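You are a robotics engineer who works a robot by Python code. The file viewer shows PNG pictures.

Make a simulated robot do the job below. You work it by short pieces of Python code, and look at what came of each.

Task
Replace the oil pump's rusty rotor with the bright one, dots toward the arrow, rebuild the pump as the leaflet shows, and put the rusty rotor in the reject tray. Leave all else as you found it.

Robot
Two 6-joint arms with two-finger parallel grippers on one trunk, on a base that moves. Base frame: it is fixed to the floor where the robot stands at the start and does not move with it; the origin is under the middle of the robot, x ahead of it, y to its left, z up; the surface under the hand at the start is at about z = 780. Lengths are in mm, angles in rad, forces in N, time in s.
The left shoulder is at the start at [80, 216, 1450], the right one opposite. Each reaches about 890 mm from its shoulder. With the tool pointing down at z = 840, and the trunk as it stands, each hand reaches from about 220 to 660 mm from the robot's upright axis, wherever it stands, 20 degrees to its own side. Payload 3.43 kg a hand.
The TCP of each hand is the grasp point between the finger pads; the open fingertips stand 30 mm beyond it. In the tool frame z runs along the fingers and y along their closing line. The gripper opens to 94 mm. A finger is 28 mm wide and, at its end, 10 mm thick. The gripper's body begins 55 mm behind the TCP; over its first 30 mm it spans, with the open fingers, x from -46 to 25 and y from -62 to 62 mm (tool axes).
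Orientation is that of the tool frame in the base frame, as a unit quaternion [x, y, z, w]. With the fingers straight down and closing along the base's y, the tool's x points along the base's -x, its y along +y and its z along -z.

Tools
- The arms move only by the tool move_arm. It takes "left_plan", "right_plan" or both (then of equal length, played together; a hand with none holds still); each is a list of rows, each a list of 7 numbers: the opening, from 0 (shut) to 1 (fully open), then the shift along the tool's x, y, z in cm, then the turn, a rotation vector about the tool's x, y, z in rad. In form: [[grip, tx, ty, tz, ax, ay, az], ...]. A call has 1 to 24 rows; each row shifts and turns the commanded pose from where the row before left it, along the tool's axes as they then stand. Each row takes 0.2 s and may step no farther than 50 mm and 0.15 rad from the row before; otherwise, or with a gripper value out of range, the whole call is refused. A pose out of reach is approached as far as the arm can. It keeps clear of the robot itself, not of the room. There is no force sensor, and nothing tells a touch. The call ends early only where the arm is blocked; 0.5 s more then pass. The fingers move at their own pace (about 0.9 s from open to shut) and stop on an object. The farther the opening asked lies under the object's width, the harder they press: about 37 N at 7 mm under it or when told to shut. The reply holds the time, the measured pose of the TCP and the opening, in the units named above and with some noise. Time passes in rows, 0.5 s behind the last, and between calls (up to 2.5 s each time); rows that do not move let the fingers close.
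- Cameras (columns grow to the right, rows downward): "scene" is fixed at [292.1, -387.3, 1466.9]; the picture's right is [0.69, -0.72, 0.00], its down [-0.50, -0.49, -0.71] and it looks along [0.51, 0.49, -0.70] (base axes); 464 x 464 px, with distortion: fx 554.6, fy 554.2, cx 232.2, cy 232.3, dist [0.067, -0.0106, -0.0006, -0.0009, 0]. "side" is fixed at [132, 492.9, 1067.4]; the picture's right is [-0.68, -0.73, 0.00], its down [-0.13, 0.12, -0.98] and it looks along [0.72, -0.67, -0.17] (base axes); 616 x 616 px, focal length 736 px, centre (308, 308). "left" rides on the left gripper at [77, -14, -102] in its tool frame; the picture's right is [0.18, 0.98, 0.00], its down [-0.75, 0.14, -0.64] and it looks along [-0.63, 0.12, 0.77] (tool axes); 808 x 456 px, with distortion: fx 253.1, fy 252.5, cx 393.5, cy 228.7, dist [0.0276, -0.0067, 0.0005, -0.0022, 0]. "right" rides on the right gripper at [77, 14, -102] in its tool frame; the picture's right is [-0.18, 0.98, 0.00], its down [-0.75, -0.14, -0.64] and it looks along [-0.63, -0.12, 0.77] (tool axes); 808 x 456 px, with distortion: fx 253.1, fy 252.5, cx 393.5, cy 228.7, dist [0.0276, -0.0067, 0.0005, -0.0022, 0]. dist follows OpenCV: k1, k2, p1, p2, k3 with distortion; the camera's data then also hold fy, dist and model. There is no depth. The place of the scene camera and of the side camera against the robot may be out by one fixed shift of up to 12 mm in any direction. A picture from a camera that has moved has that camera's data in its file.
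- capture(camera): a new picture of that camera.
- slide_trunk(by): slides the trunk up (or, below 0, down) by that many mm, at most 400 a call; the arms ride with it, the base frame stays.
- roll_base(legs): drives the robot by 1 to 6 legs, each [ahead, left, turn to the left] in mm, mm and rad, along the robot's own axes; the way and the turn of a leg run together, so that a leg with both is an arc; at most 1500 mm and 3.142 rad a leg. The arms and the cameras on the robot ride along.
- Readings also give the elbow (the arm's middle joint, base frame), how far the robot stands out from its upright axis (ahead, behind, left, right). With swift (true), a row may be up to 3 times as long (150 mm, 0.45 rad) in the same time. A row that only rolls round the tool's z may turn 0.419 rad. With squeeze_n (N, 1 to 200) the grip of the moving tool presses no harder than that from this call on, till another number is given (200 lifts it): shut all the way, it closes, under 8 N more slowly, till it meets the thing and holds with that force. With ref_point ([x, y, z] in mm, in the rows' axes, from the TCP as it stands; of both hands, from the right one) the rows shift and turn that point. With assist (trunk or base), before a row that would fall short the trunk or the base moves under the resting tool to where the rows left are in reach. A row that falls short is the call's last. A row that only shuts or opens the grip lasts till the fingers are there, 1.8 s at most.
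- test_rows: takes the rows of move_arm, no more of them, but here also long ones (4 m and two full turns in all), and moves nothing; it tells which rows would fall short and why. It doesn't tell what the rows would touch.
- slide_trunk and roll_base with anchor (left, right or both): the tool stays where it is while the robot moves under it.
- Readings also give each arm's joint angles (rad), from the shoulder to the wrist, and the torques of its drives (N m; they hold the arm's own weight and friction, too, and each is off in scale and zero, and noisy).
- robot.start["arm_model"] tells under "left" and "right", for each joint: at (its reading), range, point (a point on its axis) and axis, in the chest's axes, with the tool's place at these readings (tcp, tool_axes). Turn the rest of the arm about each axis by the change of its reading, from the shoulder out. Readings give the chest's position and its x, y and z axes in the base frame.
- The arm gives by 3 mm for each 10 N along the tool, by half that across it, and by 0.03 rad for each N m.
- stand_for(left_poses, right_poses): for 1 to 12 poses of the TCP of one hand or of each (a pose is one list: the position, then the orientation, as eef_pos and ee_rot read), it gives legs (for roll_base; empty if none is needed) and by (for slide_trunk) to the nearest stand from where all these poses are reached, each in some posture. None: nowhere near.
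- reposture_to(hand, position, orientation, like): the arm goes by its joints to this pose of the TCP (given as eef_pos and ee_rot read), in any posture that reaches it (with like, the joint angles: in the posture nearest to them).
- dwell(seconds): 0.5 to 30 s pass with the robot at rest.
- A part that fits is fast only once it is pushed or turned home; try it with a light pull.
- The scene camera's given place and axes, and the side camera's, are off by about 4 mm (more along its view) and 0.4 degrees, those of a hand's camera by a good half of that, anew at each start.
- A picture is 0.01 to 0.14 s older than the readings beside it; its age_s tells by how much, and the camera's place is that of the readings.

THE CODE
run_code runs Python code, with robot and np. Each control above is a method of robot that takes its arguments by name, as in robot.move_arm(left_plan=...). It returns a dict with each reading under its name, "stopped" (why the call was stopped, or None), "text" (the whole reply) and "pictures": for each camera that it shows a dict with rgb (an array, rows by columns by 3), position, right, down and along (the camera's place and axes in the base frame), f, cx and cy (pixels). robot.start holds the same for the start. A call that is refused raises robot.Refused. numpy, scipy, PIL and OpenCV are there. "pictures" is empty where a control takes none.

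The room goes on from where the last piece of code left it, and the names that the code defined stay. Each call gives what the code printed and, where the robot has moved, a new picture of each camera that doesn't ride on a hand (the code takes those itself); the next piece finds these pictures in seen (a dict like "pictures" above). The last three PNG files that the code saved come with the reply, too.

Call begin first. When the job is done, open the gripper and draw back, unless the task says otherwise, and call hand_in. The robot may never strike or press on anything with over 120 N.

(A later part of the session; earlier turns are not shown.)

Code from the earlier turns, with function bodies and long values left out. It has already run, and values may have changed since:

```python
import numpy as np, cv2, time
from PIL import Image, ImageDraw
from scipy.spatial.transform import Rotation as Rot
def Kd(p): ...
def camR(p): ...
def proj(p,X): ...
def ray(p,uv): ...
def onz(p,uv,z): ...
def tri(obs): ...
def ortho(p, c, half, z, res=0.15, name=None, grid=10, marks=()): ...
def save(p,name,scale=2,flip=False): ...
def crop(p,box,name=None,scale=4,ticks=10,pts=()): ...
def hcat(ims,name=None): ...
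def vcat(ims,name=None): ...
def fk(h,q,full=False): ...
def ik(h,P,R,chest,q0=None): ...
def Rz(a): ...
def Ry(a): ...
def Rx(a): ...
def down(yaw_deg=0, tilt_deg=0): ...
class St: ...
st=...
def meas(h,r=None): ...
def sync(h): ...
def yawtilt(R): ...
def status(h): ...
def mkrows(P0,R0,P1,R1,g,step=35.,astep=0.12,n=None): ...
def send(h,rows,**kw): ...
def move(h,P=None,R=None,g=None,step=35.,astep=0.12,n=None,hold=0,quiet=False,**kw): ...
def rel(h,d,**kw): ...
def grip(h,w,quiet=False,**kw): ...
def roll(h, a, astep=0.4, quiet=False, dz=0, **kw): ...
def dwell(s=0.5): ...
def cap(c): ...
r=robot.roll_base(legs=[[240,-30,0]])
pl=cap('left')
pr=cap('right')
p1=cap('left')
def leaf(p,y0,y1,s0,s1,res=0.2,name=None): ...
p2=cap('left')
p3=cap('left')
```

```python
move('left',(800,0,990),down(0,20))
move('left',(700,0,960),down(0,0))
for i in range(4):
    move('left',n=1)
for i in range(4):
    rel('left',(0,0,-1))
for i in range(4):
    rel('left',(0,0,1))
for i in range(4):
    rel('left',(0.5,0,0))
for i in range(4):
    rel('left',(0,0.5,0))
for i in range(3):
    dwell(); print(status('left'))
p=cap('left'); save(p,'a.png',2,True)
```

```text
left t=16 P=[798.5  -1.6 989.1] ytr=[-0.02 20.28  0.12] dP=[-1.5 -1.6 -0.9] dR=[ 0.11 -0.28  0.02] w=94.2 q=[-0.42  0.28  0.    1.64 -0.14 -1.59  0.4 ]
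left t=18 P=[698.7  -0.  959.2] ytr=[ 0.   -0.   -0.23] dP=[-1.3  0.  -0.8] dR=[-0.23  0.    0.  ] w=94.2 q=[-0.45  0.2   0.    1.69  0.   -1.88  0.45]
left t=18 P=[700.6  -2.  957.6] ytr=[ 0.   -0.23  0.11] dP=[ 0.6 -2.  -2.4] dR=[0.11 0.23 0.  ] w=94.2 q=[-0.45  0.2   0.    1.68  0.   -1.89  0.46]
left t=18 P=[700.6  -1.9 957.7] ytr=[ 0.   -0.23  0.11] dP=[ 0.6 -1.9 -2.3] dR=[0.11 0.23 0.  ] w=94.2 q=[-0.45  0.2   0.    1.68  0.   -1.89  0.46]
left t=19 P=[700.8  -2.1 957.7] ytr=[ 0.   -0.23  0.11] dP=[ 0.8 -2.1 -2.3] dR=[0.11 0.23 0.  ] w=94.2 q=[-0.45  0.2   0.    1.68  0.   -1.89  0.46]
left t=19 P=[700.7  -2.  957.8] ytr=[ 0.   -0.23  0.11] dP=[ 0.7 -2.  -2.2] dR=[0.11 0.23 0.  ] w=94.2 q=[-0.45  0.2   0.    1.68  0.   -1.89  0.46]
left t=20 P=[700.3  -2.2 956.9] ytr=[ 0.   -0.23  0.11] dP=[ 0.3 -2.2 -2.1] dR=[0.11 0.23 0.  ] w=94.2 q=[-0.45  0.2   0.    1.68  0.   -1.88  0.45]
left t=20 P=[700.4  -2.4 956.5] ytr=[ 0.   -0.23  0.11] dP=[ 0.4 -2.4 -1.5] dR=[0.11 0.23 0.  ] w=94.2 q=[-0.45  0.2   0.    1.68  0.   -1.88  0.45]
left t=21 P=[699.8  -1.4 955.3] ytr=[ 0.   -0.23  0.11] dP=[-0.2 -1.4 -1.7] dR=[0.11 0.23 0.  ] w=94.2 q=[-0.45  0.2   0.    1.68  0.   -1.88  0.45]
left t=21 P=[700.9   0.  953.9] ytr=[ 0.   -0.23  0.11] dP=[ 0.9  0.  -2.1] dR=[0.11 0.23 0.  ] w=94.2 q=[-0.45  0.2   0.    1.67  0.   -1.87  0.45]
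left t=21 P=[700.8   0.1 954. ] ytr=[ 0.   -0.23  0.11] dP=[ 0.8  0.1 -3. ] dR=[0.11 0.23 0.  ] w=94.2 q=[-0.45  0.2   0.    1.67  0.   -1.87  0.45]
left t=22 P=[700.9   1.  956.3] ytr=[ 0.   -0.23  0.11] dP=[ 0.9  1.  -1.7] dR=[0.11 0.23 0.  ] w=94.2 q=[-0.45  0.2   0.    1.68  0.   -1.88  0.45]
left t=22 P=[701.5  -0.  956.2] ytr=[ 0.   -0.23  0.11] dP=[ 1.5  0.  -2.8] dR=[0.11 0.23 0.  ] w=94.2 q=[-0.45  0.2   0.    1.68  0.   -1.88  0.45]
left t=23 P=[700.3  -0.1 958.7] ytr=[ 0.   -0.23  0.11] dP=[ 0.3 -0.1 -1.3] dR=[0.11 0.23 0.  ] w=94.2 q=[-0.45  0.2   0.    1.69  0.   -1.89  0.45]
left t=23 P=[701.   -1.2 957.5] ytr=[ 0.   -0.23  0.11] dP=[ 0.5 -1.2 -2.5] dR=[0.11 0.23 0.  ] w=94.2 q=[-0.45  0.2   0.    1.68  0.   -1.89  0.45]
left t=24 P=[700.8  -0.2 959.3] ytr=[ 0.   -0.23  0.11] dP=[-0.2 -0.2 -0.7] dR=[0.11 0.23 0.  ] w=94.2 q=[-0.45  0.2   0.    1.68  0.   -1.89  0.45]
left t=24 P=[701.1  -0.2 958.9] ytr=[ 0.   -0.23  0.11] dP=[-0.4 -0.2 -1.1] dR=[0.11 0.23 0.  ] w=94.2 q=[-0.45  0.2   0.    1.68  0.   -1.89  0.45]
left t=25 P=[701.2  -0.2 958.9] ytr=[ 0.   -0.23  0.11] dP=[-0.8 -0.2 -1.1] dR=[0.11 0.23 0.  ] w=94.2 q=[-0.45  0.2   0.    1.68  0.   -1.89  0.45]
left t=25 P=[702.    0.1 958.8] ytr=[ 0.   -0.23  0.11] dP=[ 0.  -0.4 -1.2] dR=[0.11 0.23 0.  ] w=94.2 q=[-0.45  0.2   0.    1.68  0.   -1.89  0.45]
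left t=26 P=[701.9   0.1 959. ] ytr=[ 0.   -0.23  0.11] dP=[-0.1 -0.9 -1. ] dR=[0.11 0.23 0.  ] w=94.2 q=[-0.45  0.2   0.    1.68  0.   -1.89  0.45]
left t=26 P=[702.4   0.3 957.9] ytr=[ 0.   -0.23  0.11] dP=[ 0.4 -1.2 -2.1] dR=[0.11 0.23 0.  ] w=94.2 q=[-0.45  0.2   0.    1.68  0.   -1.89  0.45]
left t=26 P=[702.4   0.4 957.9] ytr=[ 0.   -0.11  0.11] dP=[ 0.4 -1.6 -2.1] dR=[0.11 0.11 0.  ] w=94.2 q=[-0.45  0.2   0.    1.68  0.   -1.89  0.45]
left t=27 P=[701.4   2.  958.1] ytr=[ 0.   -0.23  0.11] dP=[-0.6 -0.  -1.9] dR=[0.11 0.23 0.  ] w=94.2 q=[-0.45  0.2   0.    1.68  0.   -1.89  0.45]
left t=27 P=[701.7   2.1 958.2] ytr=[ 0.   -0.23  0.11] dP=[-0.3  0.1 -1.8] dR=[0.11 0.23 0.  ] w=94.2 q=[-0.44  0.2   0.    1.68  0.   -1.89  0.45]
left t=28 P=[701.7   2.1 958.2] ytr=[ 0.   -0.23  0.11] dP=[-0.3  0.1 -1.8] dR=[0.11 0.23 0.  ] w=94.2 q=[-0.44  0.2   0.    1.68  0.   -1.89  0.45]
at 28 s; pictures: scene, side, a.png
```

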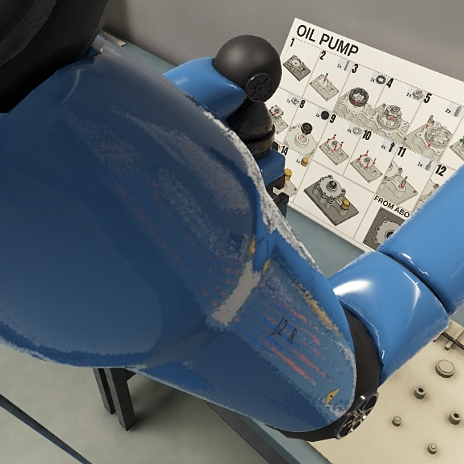

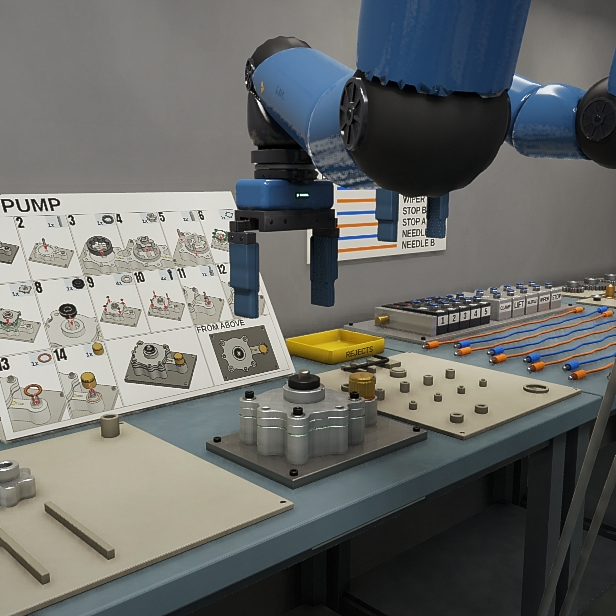

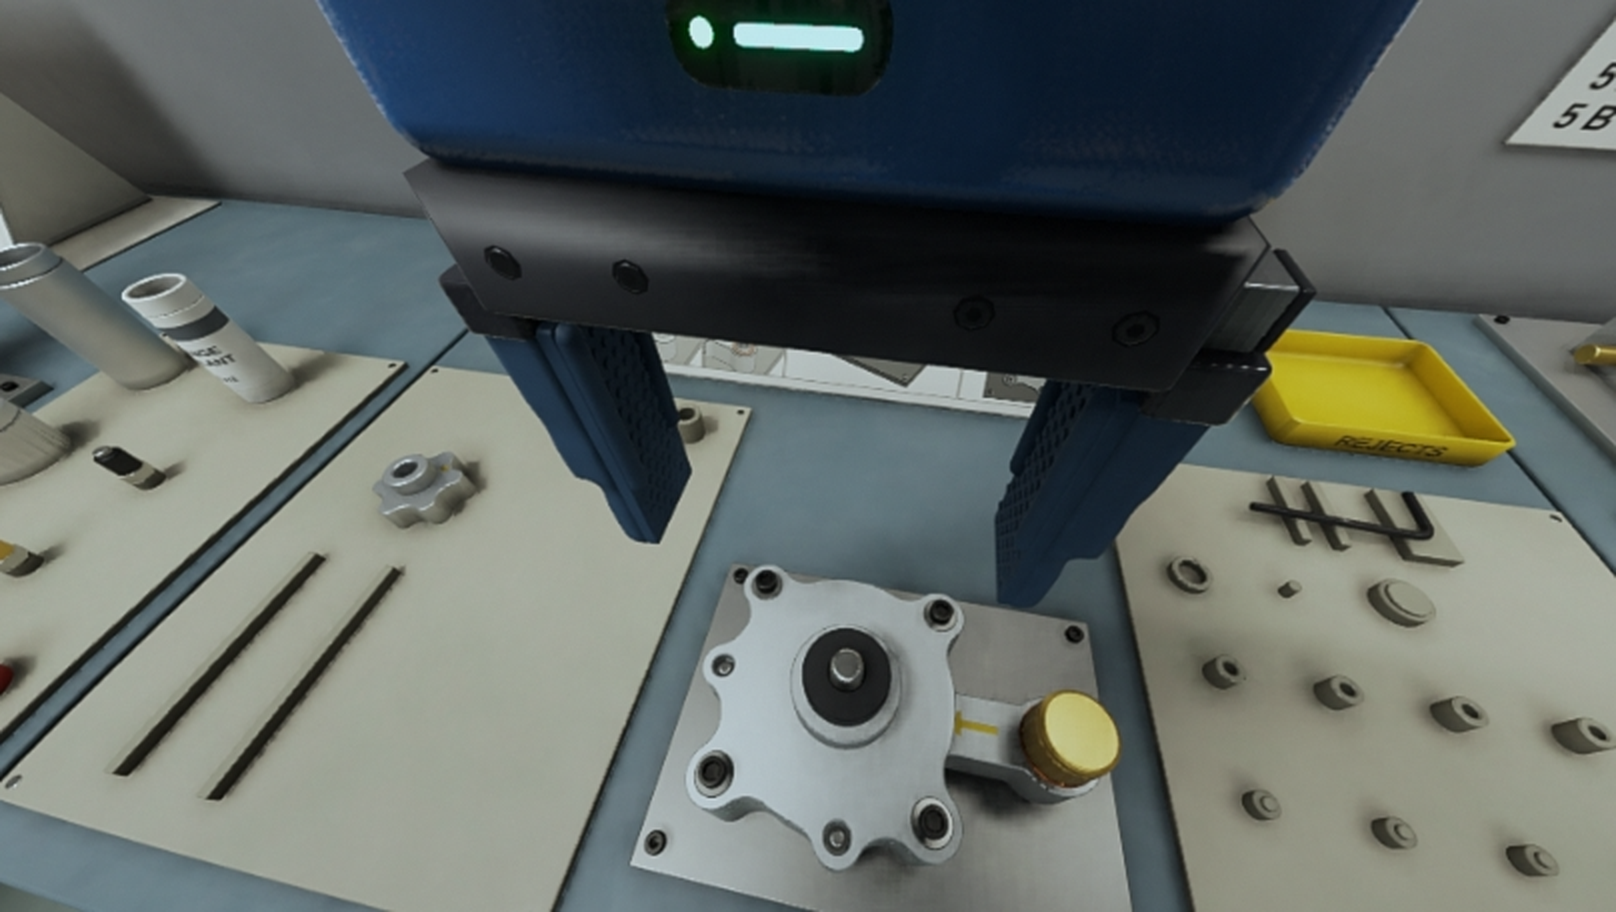

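```python
def shot(h,settle=0.5):
    if settle: dwell(settle)
    p=cap(h); p['hand']=h; p['tcp']=meas(h); p['q']=np.array(st.last[h+'_joint angles']); p['w']=st.last[h+'_grip_width']
    return p
CL=[]
for yaw,d,z,tilt in [(0,(25,0),925,0),(0,(0,40),960,0),(0,(50,-50),980,0),(-50,(20,-20),930,0),(-100,(0,-25),940,0),(-140,(-20,-20),925,0),(-70,(30,-40),985,0),(50,(20,20),930,0),(100,(0,25),945,0),(150,(-20,15),925,0),(185,(-30,0),970,0),(90,(20,50),985,0),(0,(50,0),940,20)]:
    y0=yawtilt(st.cmd['left'][1])[0]
    if y0<-170: y0+=360
    if abs(yaw-y0)>100: move('left',R=down((yaw+y0)/2),quiet=True)
    move('left',(690+d[0],-15+d[1],z),down(yaw,tilt))
    CL.append(shot('left'))
ims=[Image.fromarray(p['rgb']).resize((538,304)) for p in CL]
vcat([hcat(ims[i:i+3]) for i in range(0,13,3)],'a.png')
crop(CL[0],(250,20,500,200),'b.png',6)
```

```text
left t=29 P=[714.9 -16.4 922.9] ytr=[ 0.   -0.23  0.23] dP=[-0.1 -1.4 -2.1] dR=[ 0.23  0.23 -0.  ] w=94.2 q=[-0.47  0.24  0.    1.51  0.   -1.76  0.47]
left t=30 P=[690.7  23.8 958. ] ytr=[ 0.   -0.11  0.11] dP=[ 0.7 -1.2 -2. ] dR=[ 0.11  0.11 -0.  ] w=94.2 q=[-0.41  0.15  0.    1.75  0.   -1.9   0.41]
left t=32 P=[740.2 -63.9 980.4] ytr=[ 0.   -0.23  0.11] dP=[0.2 1.1 0.4] dR=[ 0.11  0.23 -0.  ] w=94.2 q=[-0.54  0.39  0.    1.47  0.   -1.86  0.54]
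left t=34 P=[709.3 -35.  930.1] ytr=[-50.05  -0.21  -0.1 ] dP=[-0.7 -0.   0.1] dR=[ 0.1   0.21 -0.05] w=94.2 q=[-0.51  0.26  0.    1.51  0.   -1.77 -0.36]
left t=37 P=[690.  -39.4 941. ] ytr=[-100.3    -0.16   -0.01] dP=[-0.   0.6  1. ] dR=[ 0.16 -0.01 -0.3 ] w=94.2 q=[-0.55  0.22  0.    1.6   0.   -1.82 -1.2 ]
left t=39 P=[670.6 -35.7 923.4] ytr=[-140.27   -0.08   -0.22] dP=[ 0.6 -0.7 -1.6] dR=[ 0.22  0.08 -0.27] w=94.2 q=[-0.56  0.16  0.    1.63 -0.   -1.79 -1.89]
left t=42 P=[719.1 -54.7 985.5] ytr=[-70.05  -0.15  -0.38] dP=[-0.9  0.3  0.5] dR=[ 0.01  0.41 -0.05] w=94.2 q=[-0.54  0.33  0.    1.58  0.   -1.92 -0.68]
left t=47 P=[709.9   4.1 930. ] ytr=[50.16 -0.21  0.1 ] dP=[-0.1 -0.9 -0. ] dR=[-0.1   0.21  0.16] w=94.2 q=[-0.43  0.2   0.    1.59  0.   -1.79  1.31]
left t=49 P=[690.4   9.7 944. ] ytr=[99.98 -0.16  0.01] dP=[ 0.4 -0.3 -1. ] dR=[-0.16 -0.01 -0.02] w=94.2 q=[-0.44  0.15  0.    1.7   0.   -1.85  2.19]
left t=52 P=[672.9   1.9 927.3] ytr=[144.72  -0.11  -0.03] dP=[2.9 1.9 2.3] dR=[-0.03 -0.11 -5.28] w=94.2 q=[-0.48  0.11  0.    1.7   0.   -1.81  3.01]
left t=53 P=[672.    2.2 927.5] ytr=[145.34  -0.03   0.11] dP=[ 12.   17.2 -42.5] dR=[ -0.12  -0.01 -39.66] w=94.2 q=[-0.47  0.11  0.    1.7   0.   -1.81  3.01]
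left t=56 P=[743.5   8.7 943.3] ytr=[49.8  -0.36  0.04] dP=[ 33.5 -26.3 -41.7] dR=[ -0.33   0.17 -40.2 ] w=94.2 q=[-0.39  0.29  0.    1.51  0.01 -1.8   1.26]
left t=60 P=[734.1 -50.2 898.3] ytr=[-39.81  19.76  -0.44] dP=[ -5.9 -35.2 -41.7] dR=[ -0.32   0.38 -39.96] w=94.2 q=[-0.48  0.13  0.    1.54  0.08 -1.34 -0.22]
at 61 s; pictures: scene, side, a.png, b.png
```

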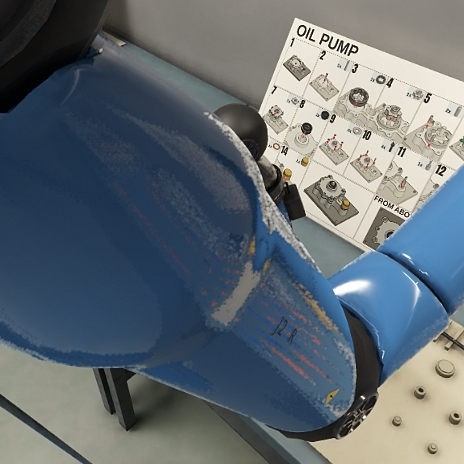

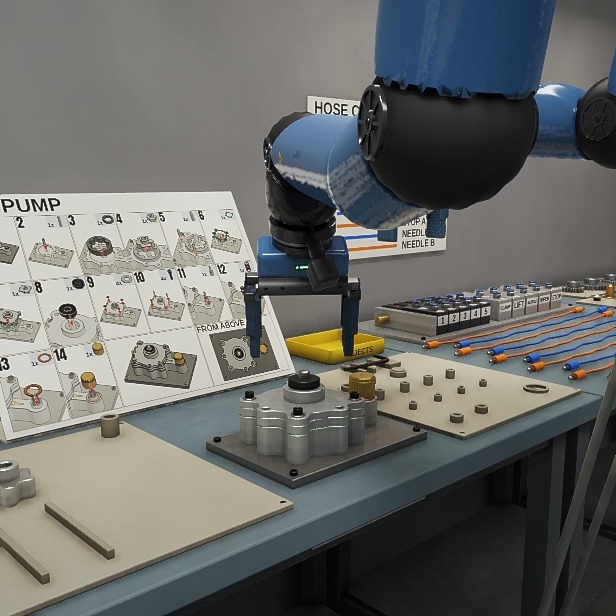

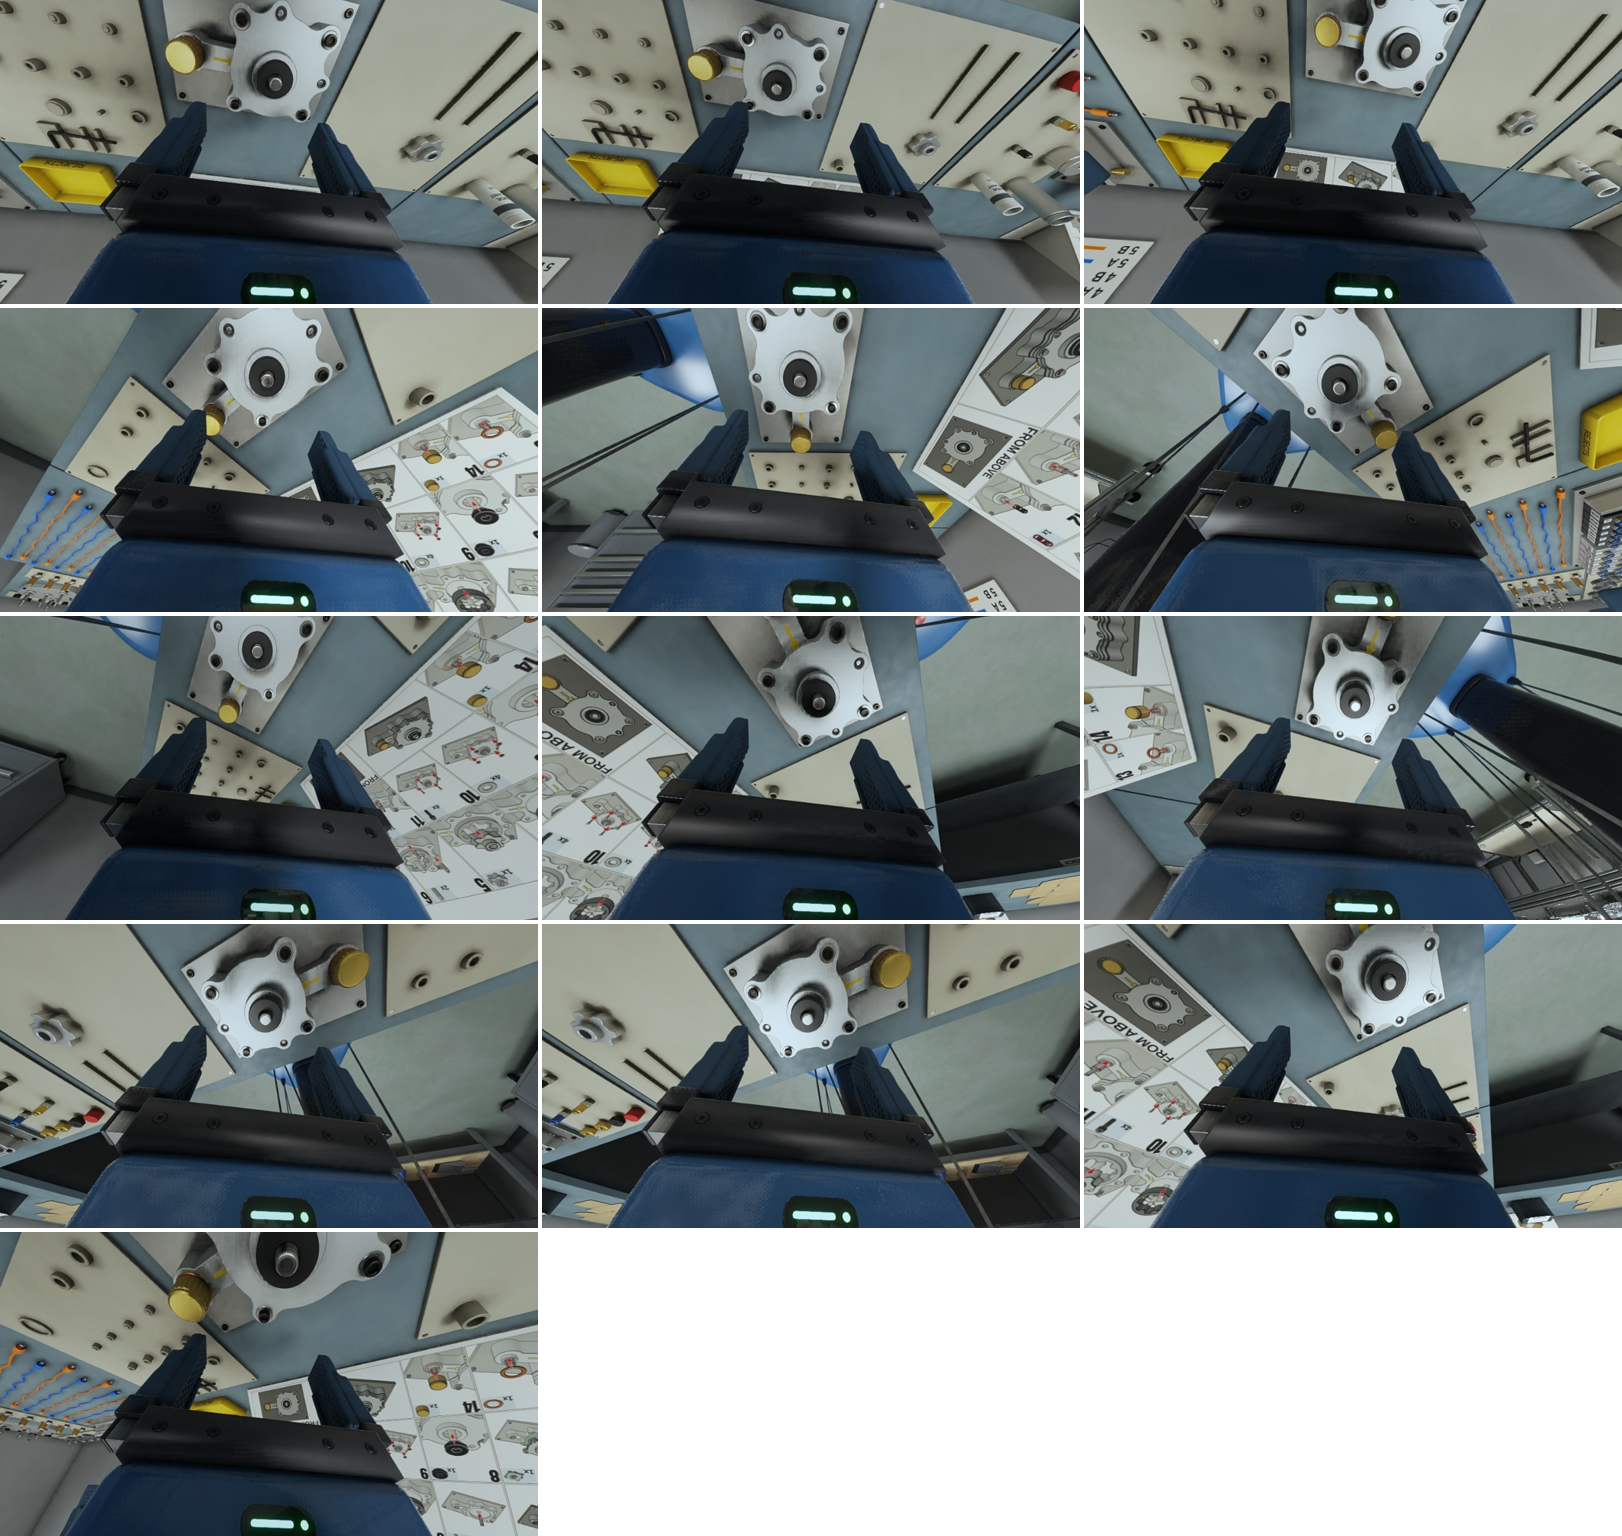

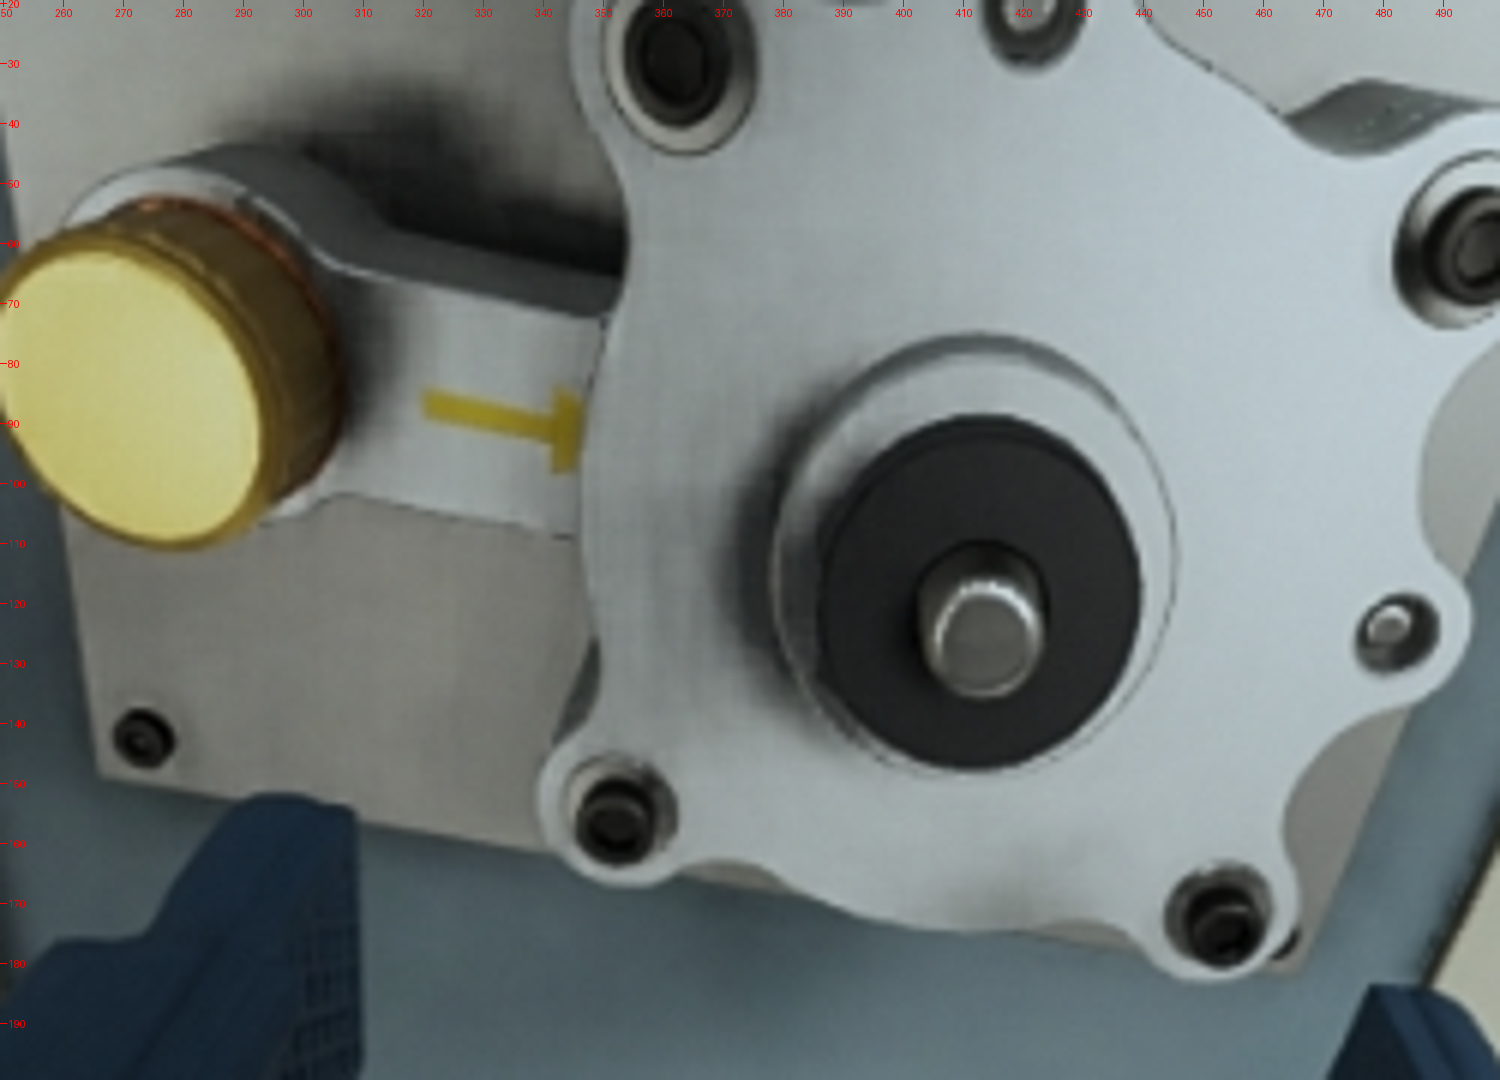

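```python
lib3b = r'''
def send(h,rows,tolP=6.,tolR=2.5,**kw):
    for i in range(0,len(rows),24):
        ch=rows[i:i+24]
        r=robot.move_arm(**{h+'_plan':ch},**kw); st.last=r
        P,R=st.cmd[h]
        for w in ch:
            P=P+R@np.array(w[1:4])*10; R=R@Rot.from_rotvec(w[4:7]).as_matrix()
        st.cmd[h]=(P,R); st.grip[h]=ch[-1][0]
        Pm,Rm=meas(h); eP=np.linalg.norm(Pm-P); eR=np.degrees(Rot.from_matrix(Rm@R.T).magnitude())
        extra=[l for l in r['text'].split('\n') if not l.startswith(('clock','left_','right_','left joints allow','right joints allow','trunk travel','robot x','stands out','chest'))]
        if extra: print('NOTE',extra)
        if r['stopped'] or eP>tolP or eR>tolR or any('short' in l for l in extra):
            print('HALT',r['stopped'],status(h)); st.want=(P,R)
            if r['stopped'] or any('short' in l for l in extra): sync(h)
            raise RuntimeError('halt')
    return r
def chest(): return np.array(st.last['chest position'])
def shot(h,settle=0.5):
    if settle: dwell(settle)
    p=cap(h); p['hand']=h; p['tcp']=meas(h); p['q']=np.array(st.last[h+'_joint angles']); p['w']=st.last[h+'_grip_width']
    return p
'''
open('lib3b.py','w').write(lib3b); exec(lib3b)
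sync('left'); rel('left',(0,0,60)); move('left',(720,30,970),down(0)); move('left',(720,280,970),down(0)); print(st.last['text'])
```

```text
left t=61 P=[734.6 -48.2 960.3] ytr=[-39.56  19.96  -0.41] dP=[0.5 1.7 1.9] dR=[-0.01  0.03  0.14] w=94.2 q=[-0.47  0.15  0.    1.72  0.08 -1.53 -0.2 ]
left t=63 P=[718.6  32.2 970.6] ytr=[0.11 0.34 0.11] dP=[-1.4  2.2  0.6] dR=[ 0.11 -0.34  0.11] w=94.2 q=[-0.36  0.21  0.    1.7  -0.01 -1.91  0.37]
left t=65 P=[718.5 283.3 969.3] ytr=[-0.    0.11  0.11] dP=[-1.5  3.3 -0.7] dR=[ 0.11 -0.11  0.  ] w=94.2 q=[ 0.25  0.17  0.    1.76 -0.   -1.93 -0.24]
clock: 65.3
left_eef_pos: [718.5, 283.3, 969.3]
left_ee_rot: [0.0, 1.0, 0.001, 0.001]
left_grip_width: 94.2
left_joint angles: [0.246, 0.169, 0.0, 1.759, -0.002, -1.927, -0.244]
left_joint torques: [-0.21, 11.25, -0.15, 7.03, 0.07, 0.05, 0.32]
left_elbow: [415.5, 208.6, 1101.8]
right_eef_pos: [785.5, -303.7, 1012.2]
right_ee_rot: [0.001, 1.0, 0.001, 0.0]
right_grip_width: 93.8
right_joint angles: [0.119, 0.361, 0.0, 1.623, 0.003, -1.983, -0.119]
right_joint torques: [0.15, 15.4, -0.19, 9.23, -0.07, 0.0, 0.17]
right_elbow: [481.6, -267.0, 1124.6]
left joints allow a turn about the tool's z of: [2.618, -3.142]
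trunk travel left (down, up): [-781.0, 59.0]
robot x, y, heading: [241.1, -31.3, -0.004]
stands out: [591.0, 394.0, 378.0, 334.0]
chest position: [241.2, -30.7, 1449.8]
chest axes: [[1.0, -0.0031, -0.0002], [0.0031, 1.0, -0.0005], [0.0002, 0.0005, 1.0]]
at 65 s; pictures: scene, side
```

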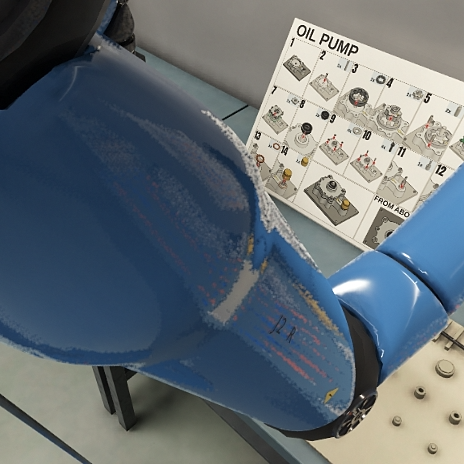

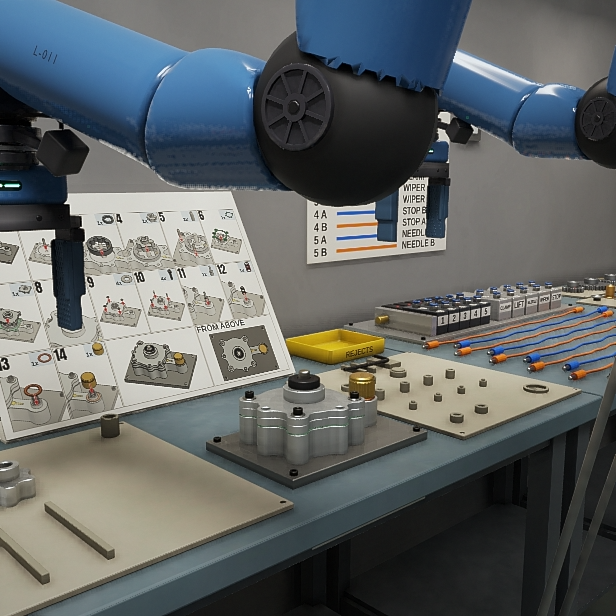

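```python
def yaw_of(h):
    # unwrapped yaw from the joints
    q=st.last[h+'_joint angles']; y=yawtilt(st.cmd[h][1])[0]
    est=np.degrees(q[0]+q[6]) if h=='left' else np.degrees(-q[0]-q[6])
    return y+360*np.round((est-y)/360)
def goto(h,P,yaw=None,tilt=0,**kw):
    y0=yaw_of(h); yaw=y0 if yaw is None else yaw
    if abs(yaw-y0)>60 and abs(yawtilt(st.cmd[h][1])[1])<2:
        roll(h,-np.radians(yaw-y0),quiet=True)
    elif abs(yaw-y0)>150: raise ValueError
    return move(h,P,down(yaw,tilt),**kw)
CR=[]
goto('right',(740,-200,980),0)
for yaw,d,z,tilt in [(0,(50,-50),980,0),(0,(25,0),925,0),(0,(0,40),960,0),(-50,(20,-20),930,0),(-100,(0,-25),940,0),(-135,(-20,-20),925,0),(-70,(30,-40),985,0),(50,(20,20),930,0),(100,(0,25),945,0),(150,(-20,15),925,0),(180,(-30,0),970,0),(90,(20,50),985,0),(0,(50,0),940,20)]:
    goto('right',(690+d[0],-15+d[1],z),yaw,tilt)
    CR.append(shot('right'))
ims=[Image.fromarray(p['rgb']).resize((538,304)) for p in CR]
vcat([hcat(ims[i:i+3]) for i in range(0,13,3)],'a.png')
```

```text
right t=67 P=[ 739.3 -198.   982. ] ytr=[-0.11 -0.    0.  ] dP=[-0.7  2.   2. ] dR=[ 0.   -0.   -0.11] w=93.8 q=[-0.12  0.21  0.    1.74  0.   -1.95  0.12]
right t=68 P=[737.  -63.6 979.9] ytr=[ 0.    0.11 -0.23] dP=[-3.   1.4 -0.1] dR=[-0.23 -0.11  0.  ] w=93.8 q=[-0.42  0.3   0.    1.6  -0.   -1.91  0.41]
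right t=69 P=[715.6 -15.2 924.4] ytr=[-0.11  0.11 -0.11] dP=[ 0.6 -0.2 -0.6] dR=[-0.11 -0.11 -0.11] w=93.8 q=[-0.54  0.29  0.    1.46 -0.   -1.74  0.54]
right t=71 P=[688.3  24.9 958.2] ytr=[-0.11  0.11  0.  ] dP=[-1.7 -0.1 -1.8] dR=[ 0.   -0.11 -0.11] w=93.8 q=[-0.64  0.3   0.    1.55 -0.   -1.84  0.64]
right t=73 P=[711.2 -35.3 930.1] ytr=[-50.16   0.05  -0.1 ] dP=[ 1.2 -0.3  0.1] dR=[-0.1   0.05 -0.16] w=93.8 q=[-0.5   0.25  0.    1.52 -0.   -1.77  1.37]
right t=76 P=[689.7 -39.4 939. ] ytr=[-99.98   0.09  -0.07] dP=[-0.3  0.6 -1. ] dR=[-0.07  0.09  0.02] w=93.8 q=[-0.52  0.2   0.    1.62  0.   -1.82  2.26]
right t=78 P=[668.  -33.6 922.9] ytr=[-135.18    0.26    0.02] dP=[-2.   1.4 -2.1] dR=[-0.19  0.17 -0.18] w=93.8 q=[-0.55  0.15  0.    1.64  0.   -1.79  2.91]
right t=80 P=[720.8 -56.6 984.9] ytr=[-69.96   0.16  -0.03] dP=[ 0.8 -1.6 -0.1] dR=[-0.16 -0.03  0.04] w=93.8 q=[-0.45  0.27  0.    1.66 -0.   -1.94  1.67]
right t=84 P=[711.5   4.5 928. ] ytr=[50.05 -0.    0.  ] dP=[ 1.5 -0.5 -2. ] dR=[-0.   -0.    0.05] w=93.8 q=[-0.58  0.31  0.    1.43 -0.   -1.74 -0.3 ]
right t=86 P=[689.7   9.5 944.2] ytr=[99.98 -0.    0.  ] dP=[-0.3 -0.5 -0.8] dR=[ 0.    0.   -0.02] w=93.8 q=[-0.61  0.27  0.    1.54  0.   -1.81 -1.14]
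right t=88 P=[669.4  -0.7 923. ] ytr=[150.2    0.16   0.28] dP=[-0.6 -0.7 -2. ] dR=[-0.16  0.28  0.2 ] w=93.8 q=[-0.62  0.2   0.    1.57  0.   -1.77 -2.01]
right t=90 P=[659.9 -15.6 969.3] ytr=[180.    -0.    -0.11] dP=[-0.1 -0.6 -0.7] dR=[ 0.11 -0.    0.  ] w=93.8 q=[-0.6   0.17  0.    1.75  0.   -1.92 -2.54]
right t=93 P=[711.3  35.7 981.7] ytr=[90.16 -0.16 -0.16] dP=[ 1.3  0.7 -3.3] dR=[-0.16 -0.16  0.16] w=93.8 q=[-0.63  0.38  0.    1.51 -0.   -1.88 -0.95]
right t=96 P=[741.8 -16.2 938.6] ytr=[-0.1  19.92 -0.1 ] dP=[ 1.8 -1.2 -1.4] dR=[-0.09  0.08 -0.13] w=93.8 q=[-0.58  0.18  0.    1.6  -0.19 -1.49  0.57]
at 96 s; pictures: scene, side, a.png
```

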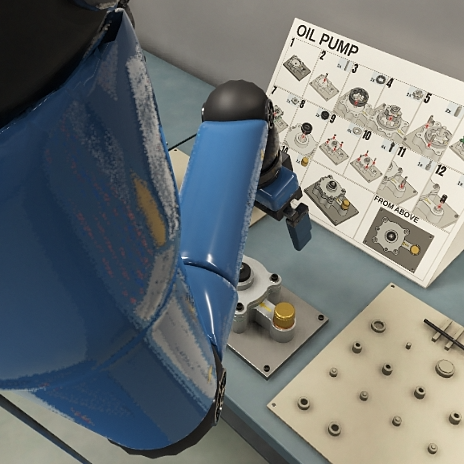

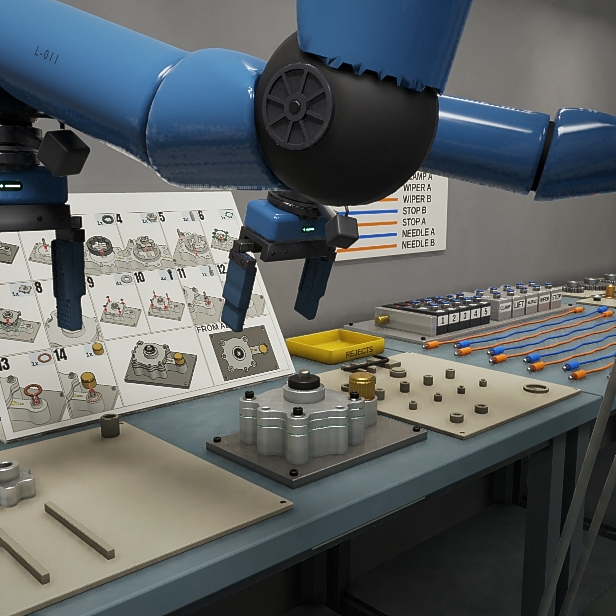

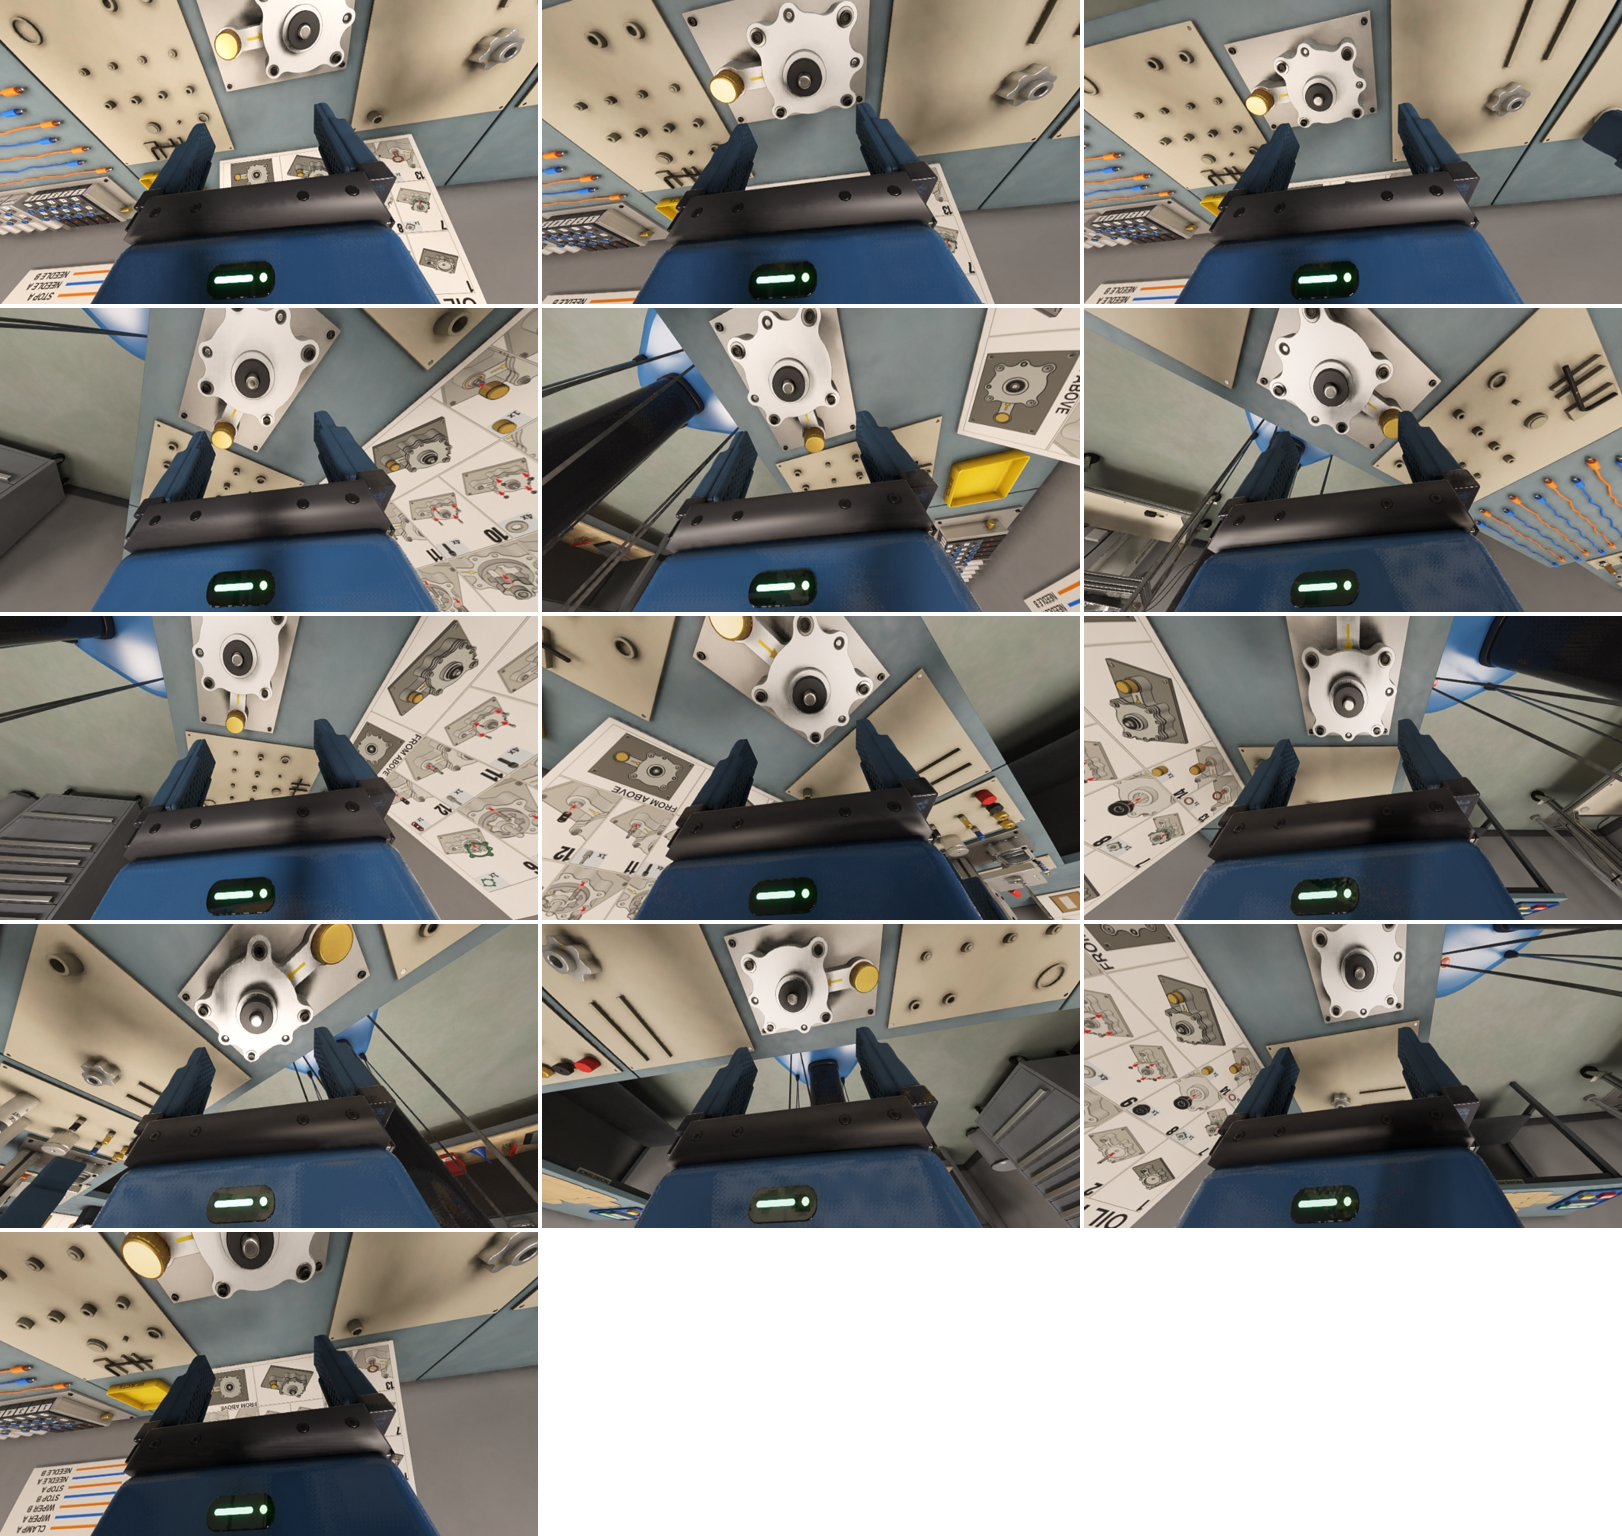

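```python
import pickle
pickle.dump((CL,CR),open('cal.pkl','wb'))
MOUNT={}
for h,C in (('left',CL),('right',CR)):
    Rs=[p['tcp'][1].T@camR(p) for p in C]; ts=[p['tcp'][1].T@(p['position']-p['tcp'][0]) for p in C]
    Rm=Rot.from_matrix(Rs).mean().as_matrix(); MOUNT[h]=(np.mean(ts,0),Rm)
    print(h,np.mean(ts,0),np.std(ts,0)); print(np.round(Rm,4), np.degrees([Rot.from_matrix(Rm.T@r).magnitude() for r in Rs]))
hcat([ortho(CL[0],(690,-25),(75,100),838,0.25),ortho(CR[1],(690,-25),(75,100),838,0.25)],'a.png')
hcat([ortho(CL[9],(690,-25),(75,100),838,0.25),ortho(CR[9],(690,-25),(75,100),838,0.25)],'b.png')
```

```text
left [  76.77  -14.33 -102.35] [1.21 0.8  1.03]
[[ 0.18 -0.75 -0.63]
 [ 0.98  0.14  0.12]
 [ 0.   -0.64  0.77]] [0.12 0.07 0.19 0.23 0.1  0.11 0.13 0.1  0.13 0.09 0.1  0.15 0.01]
right [  76.89   14.72 -102.49] [0.83 0.84 0.71]
[[-0.18 -0.75 -0.63]
 [ 0.98 -0.14 -0.12]
 [ 0.   -0.64  0.77]] [0.04 0.05 0.1  0.07 0.19 0.18 0.12 0.09 0.15 0.08 0.17 0.21 0.21]
at 96 s; pictures: a.png, b.png
```

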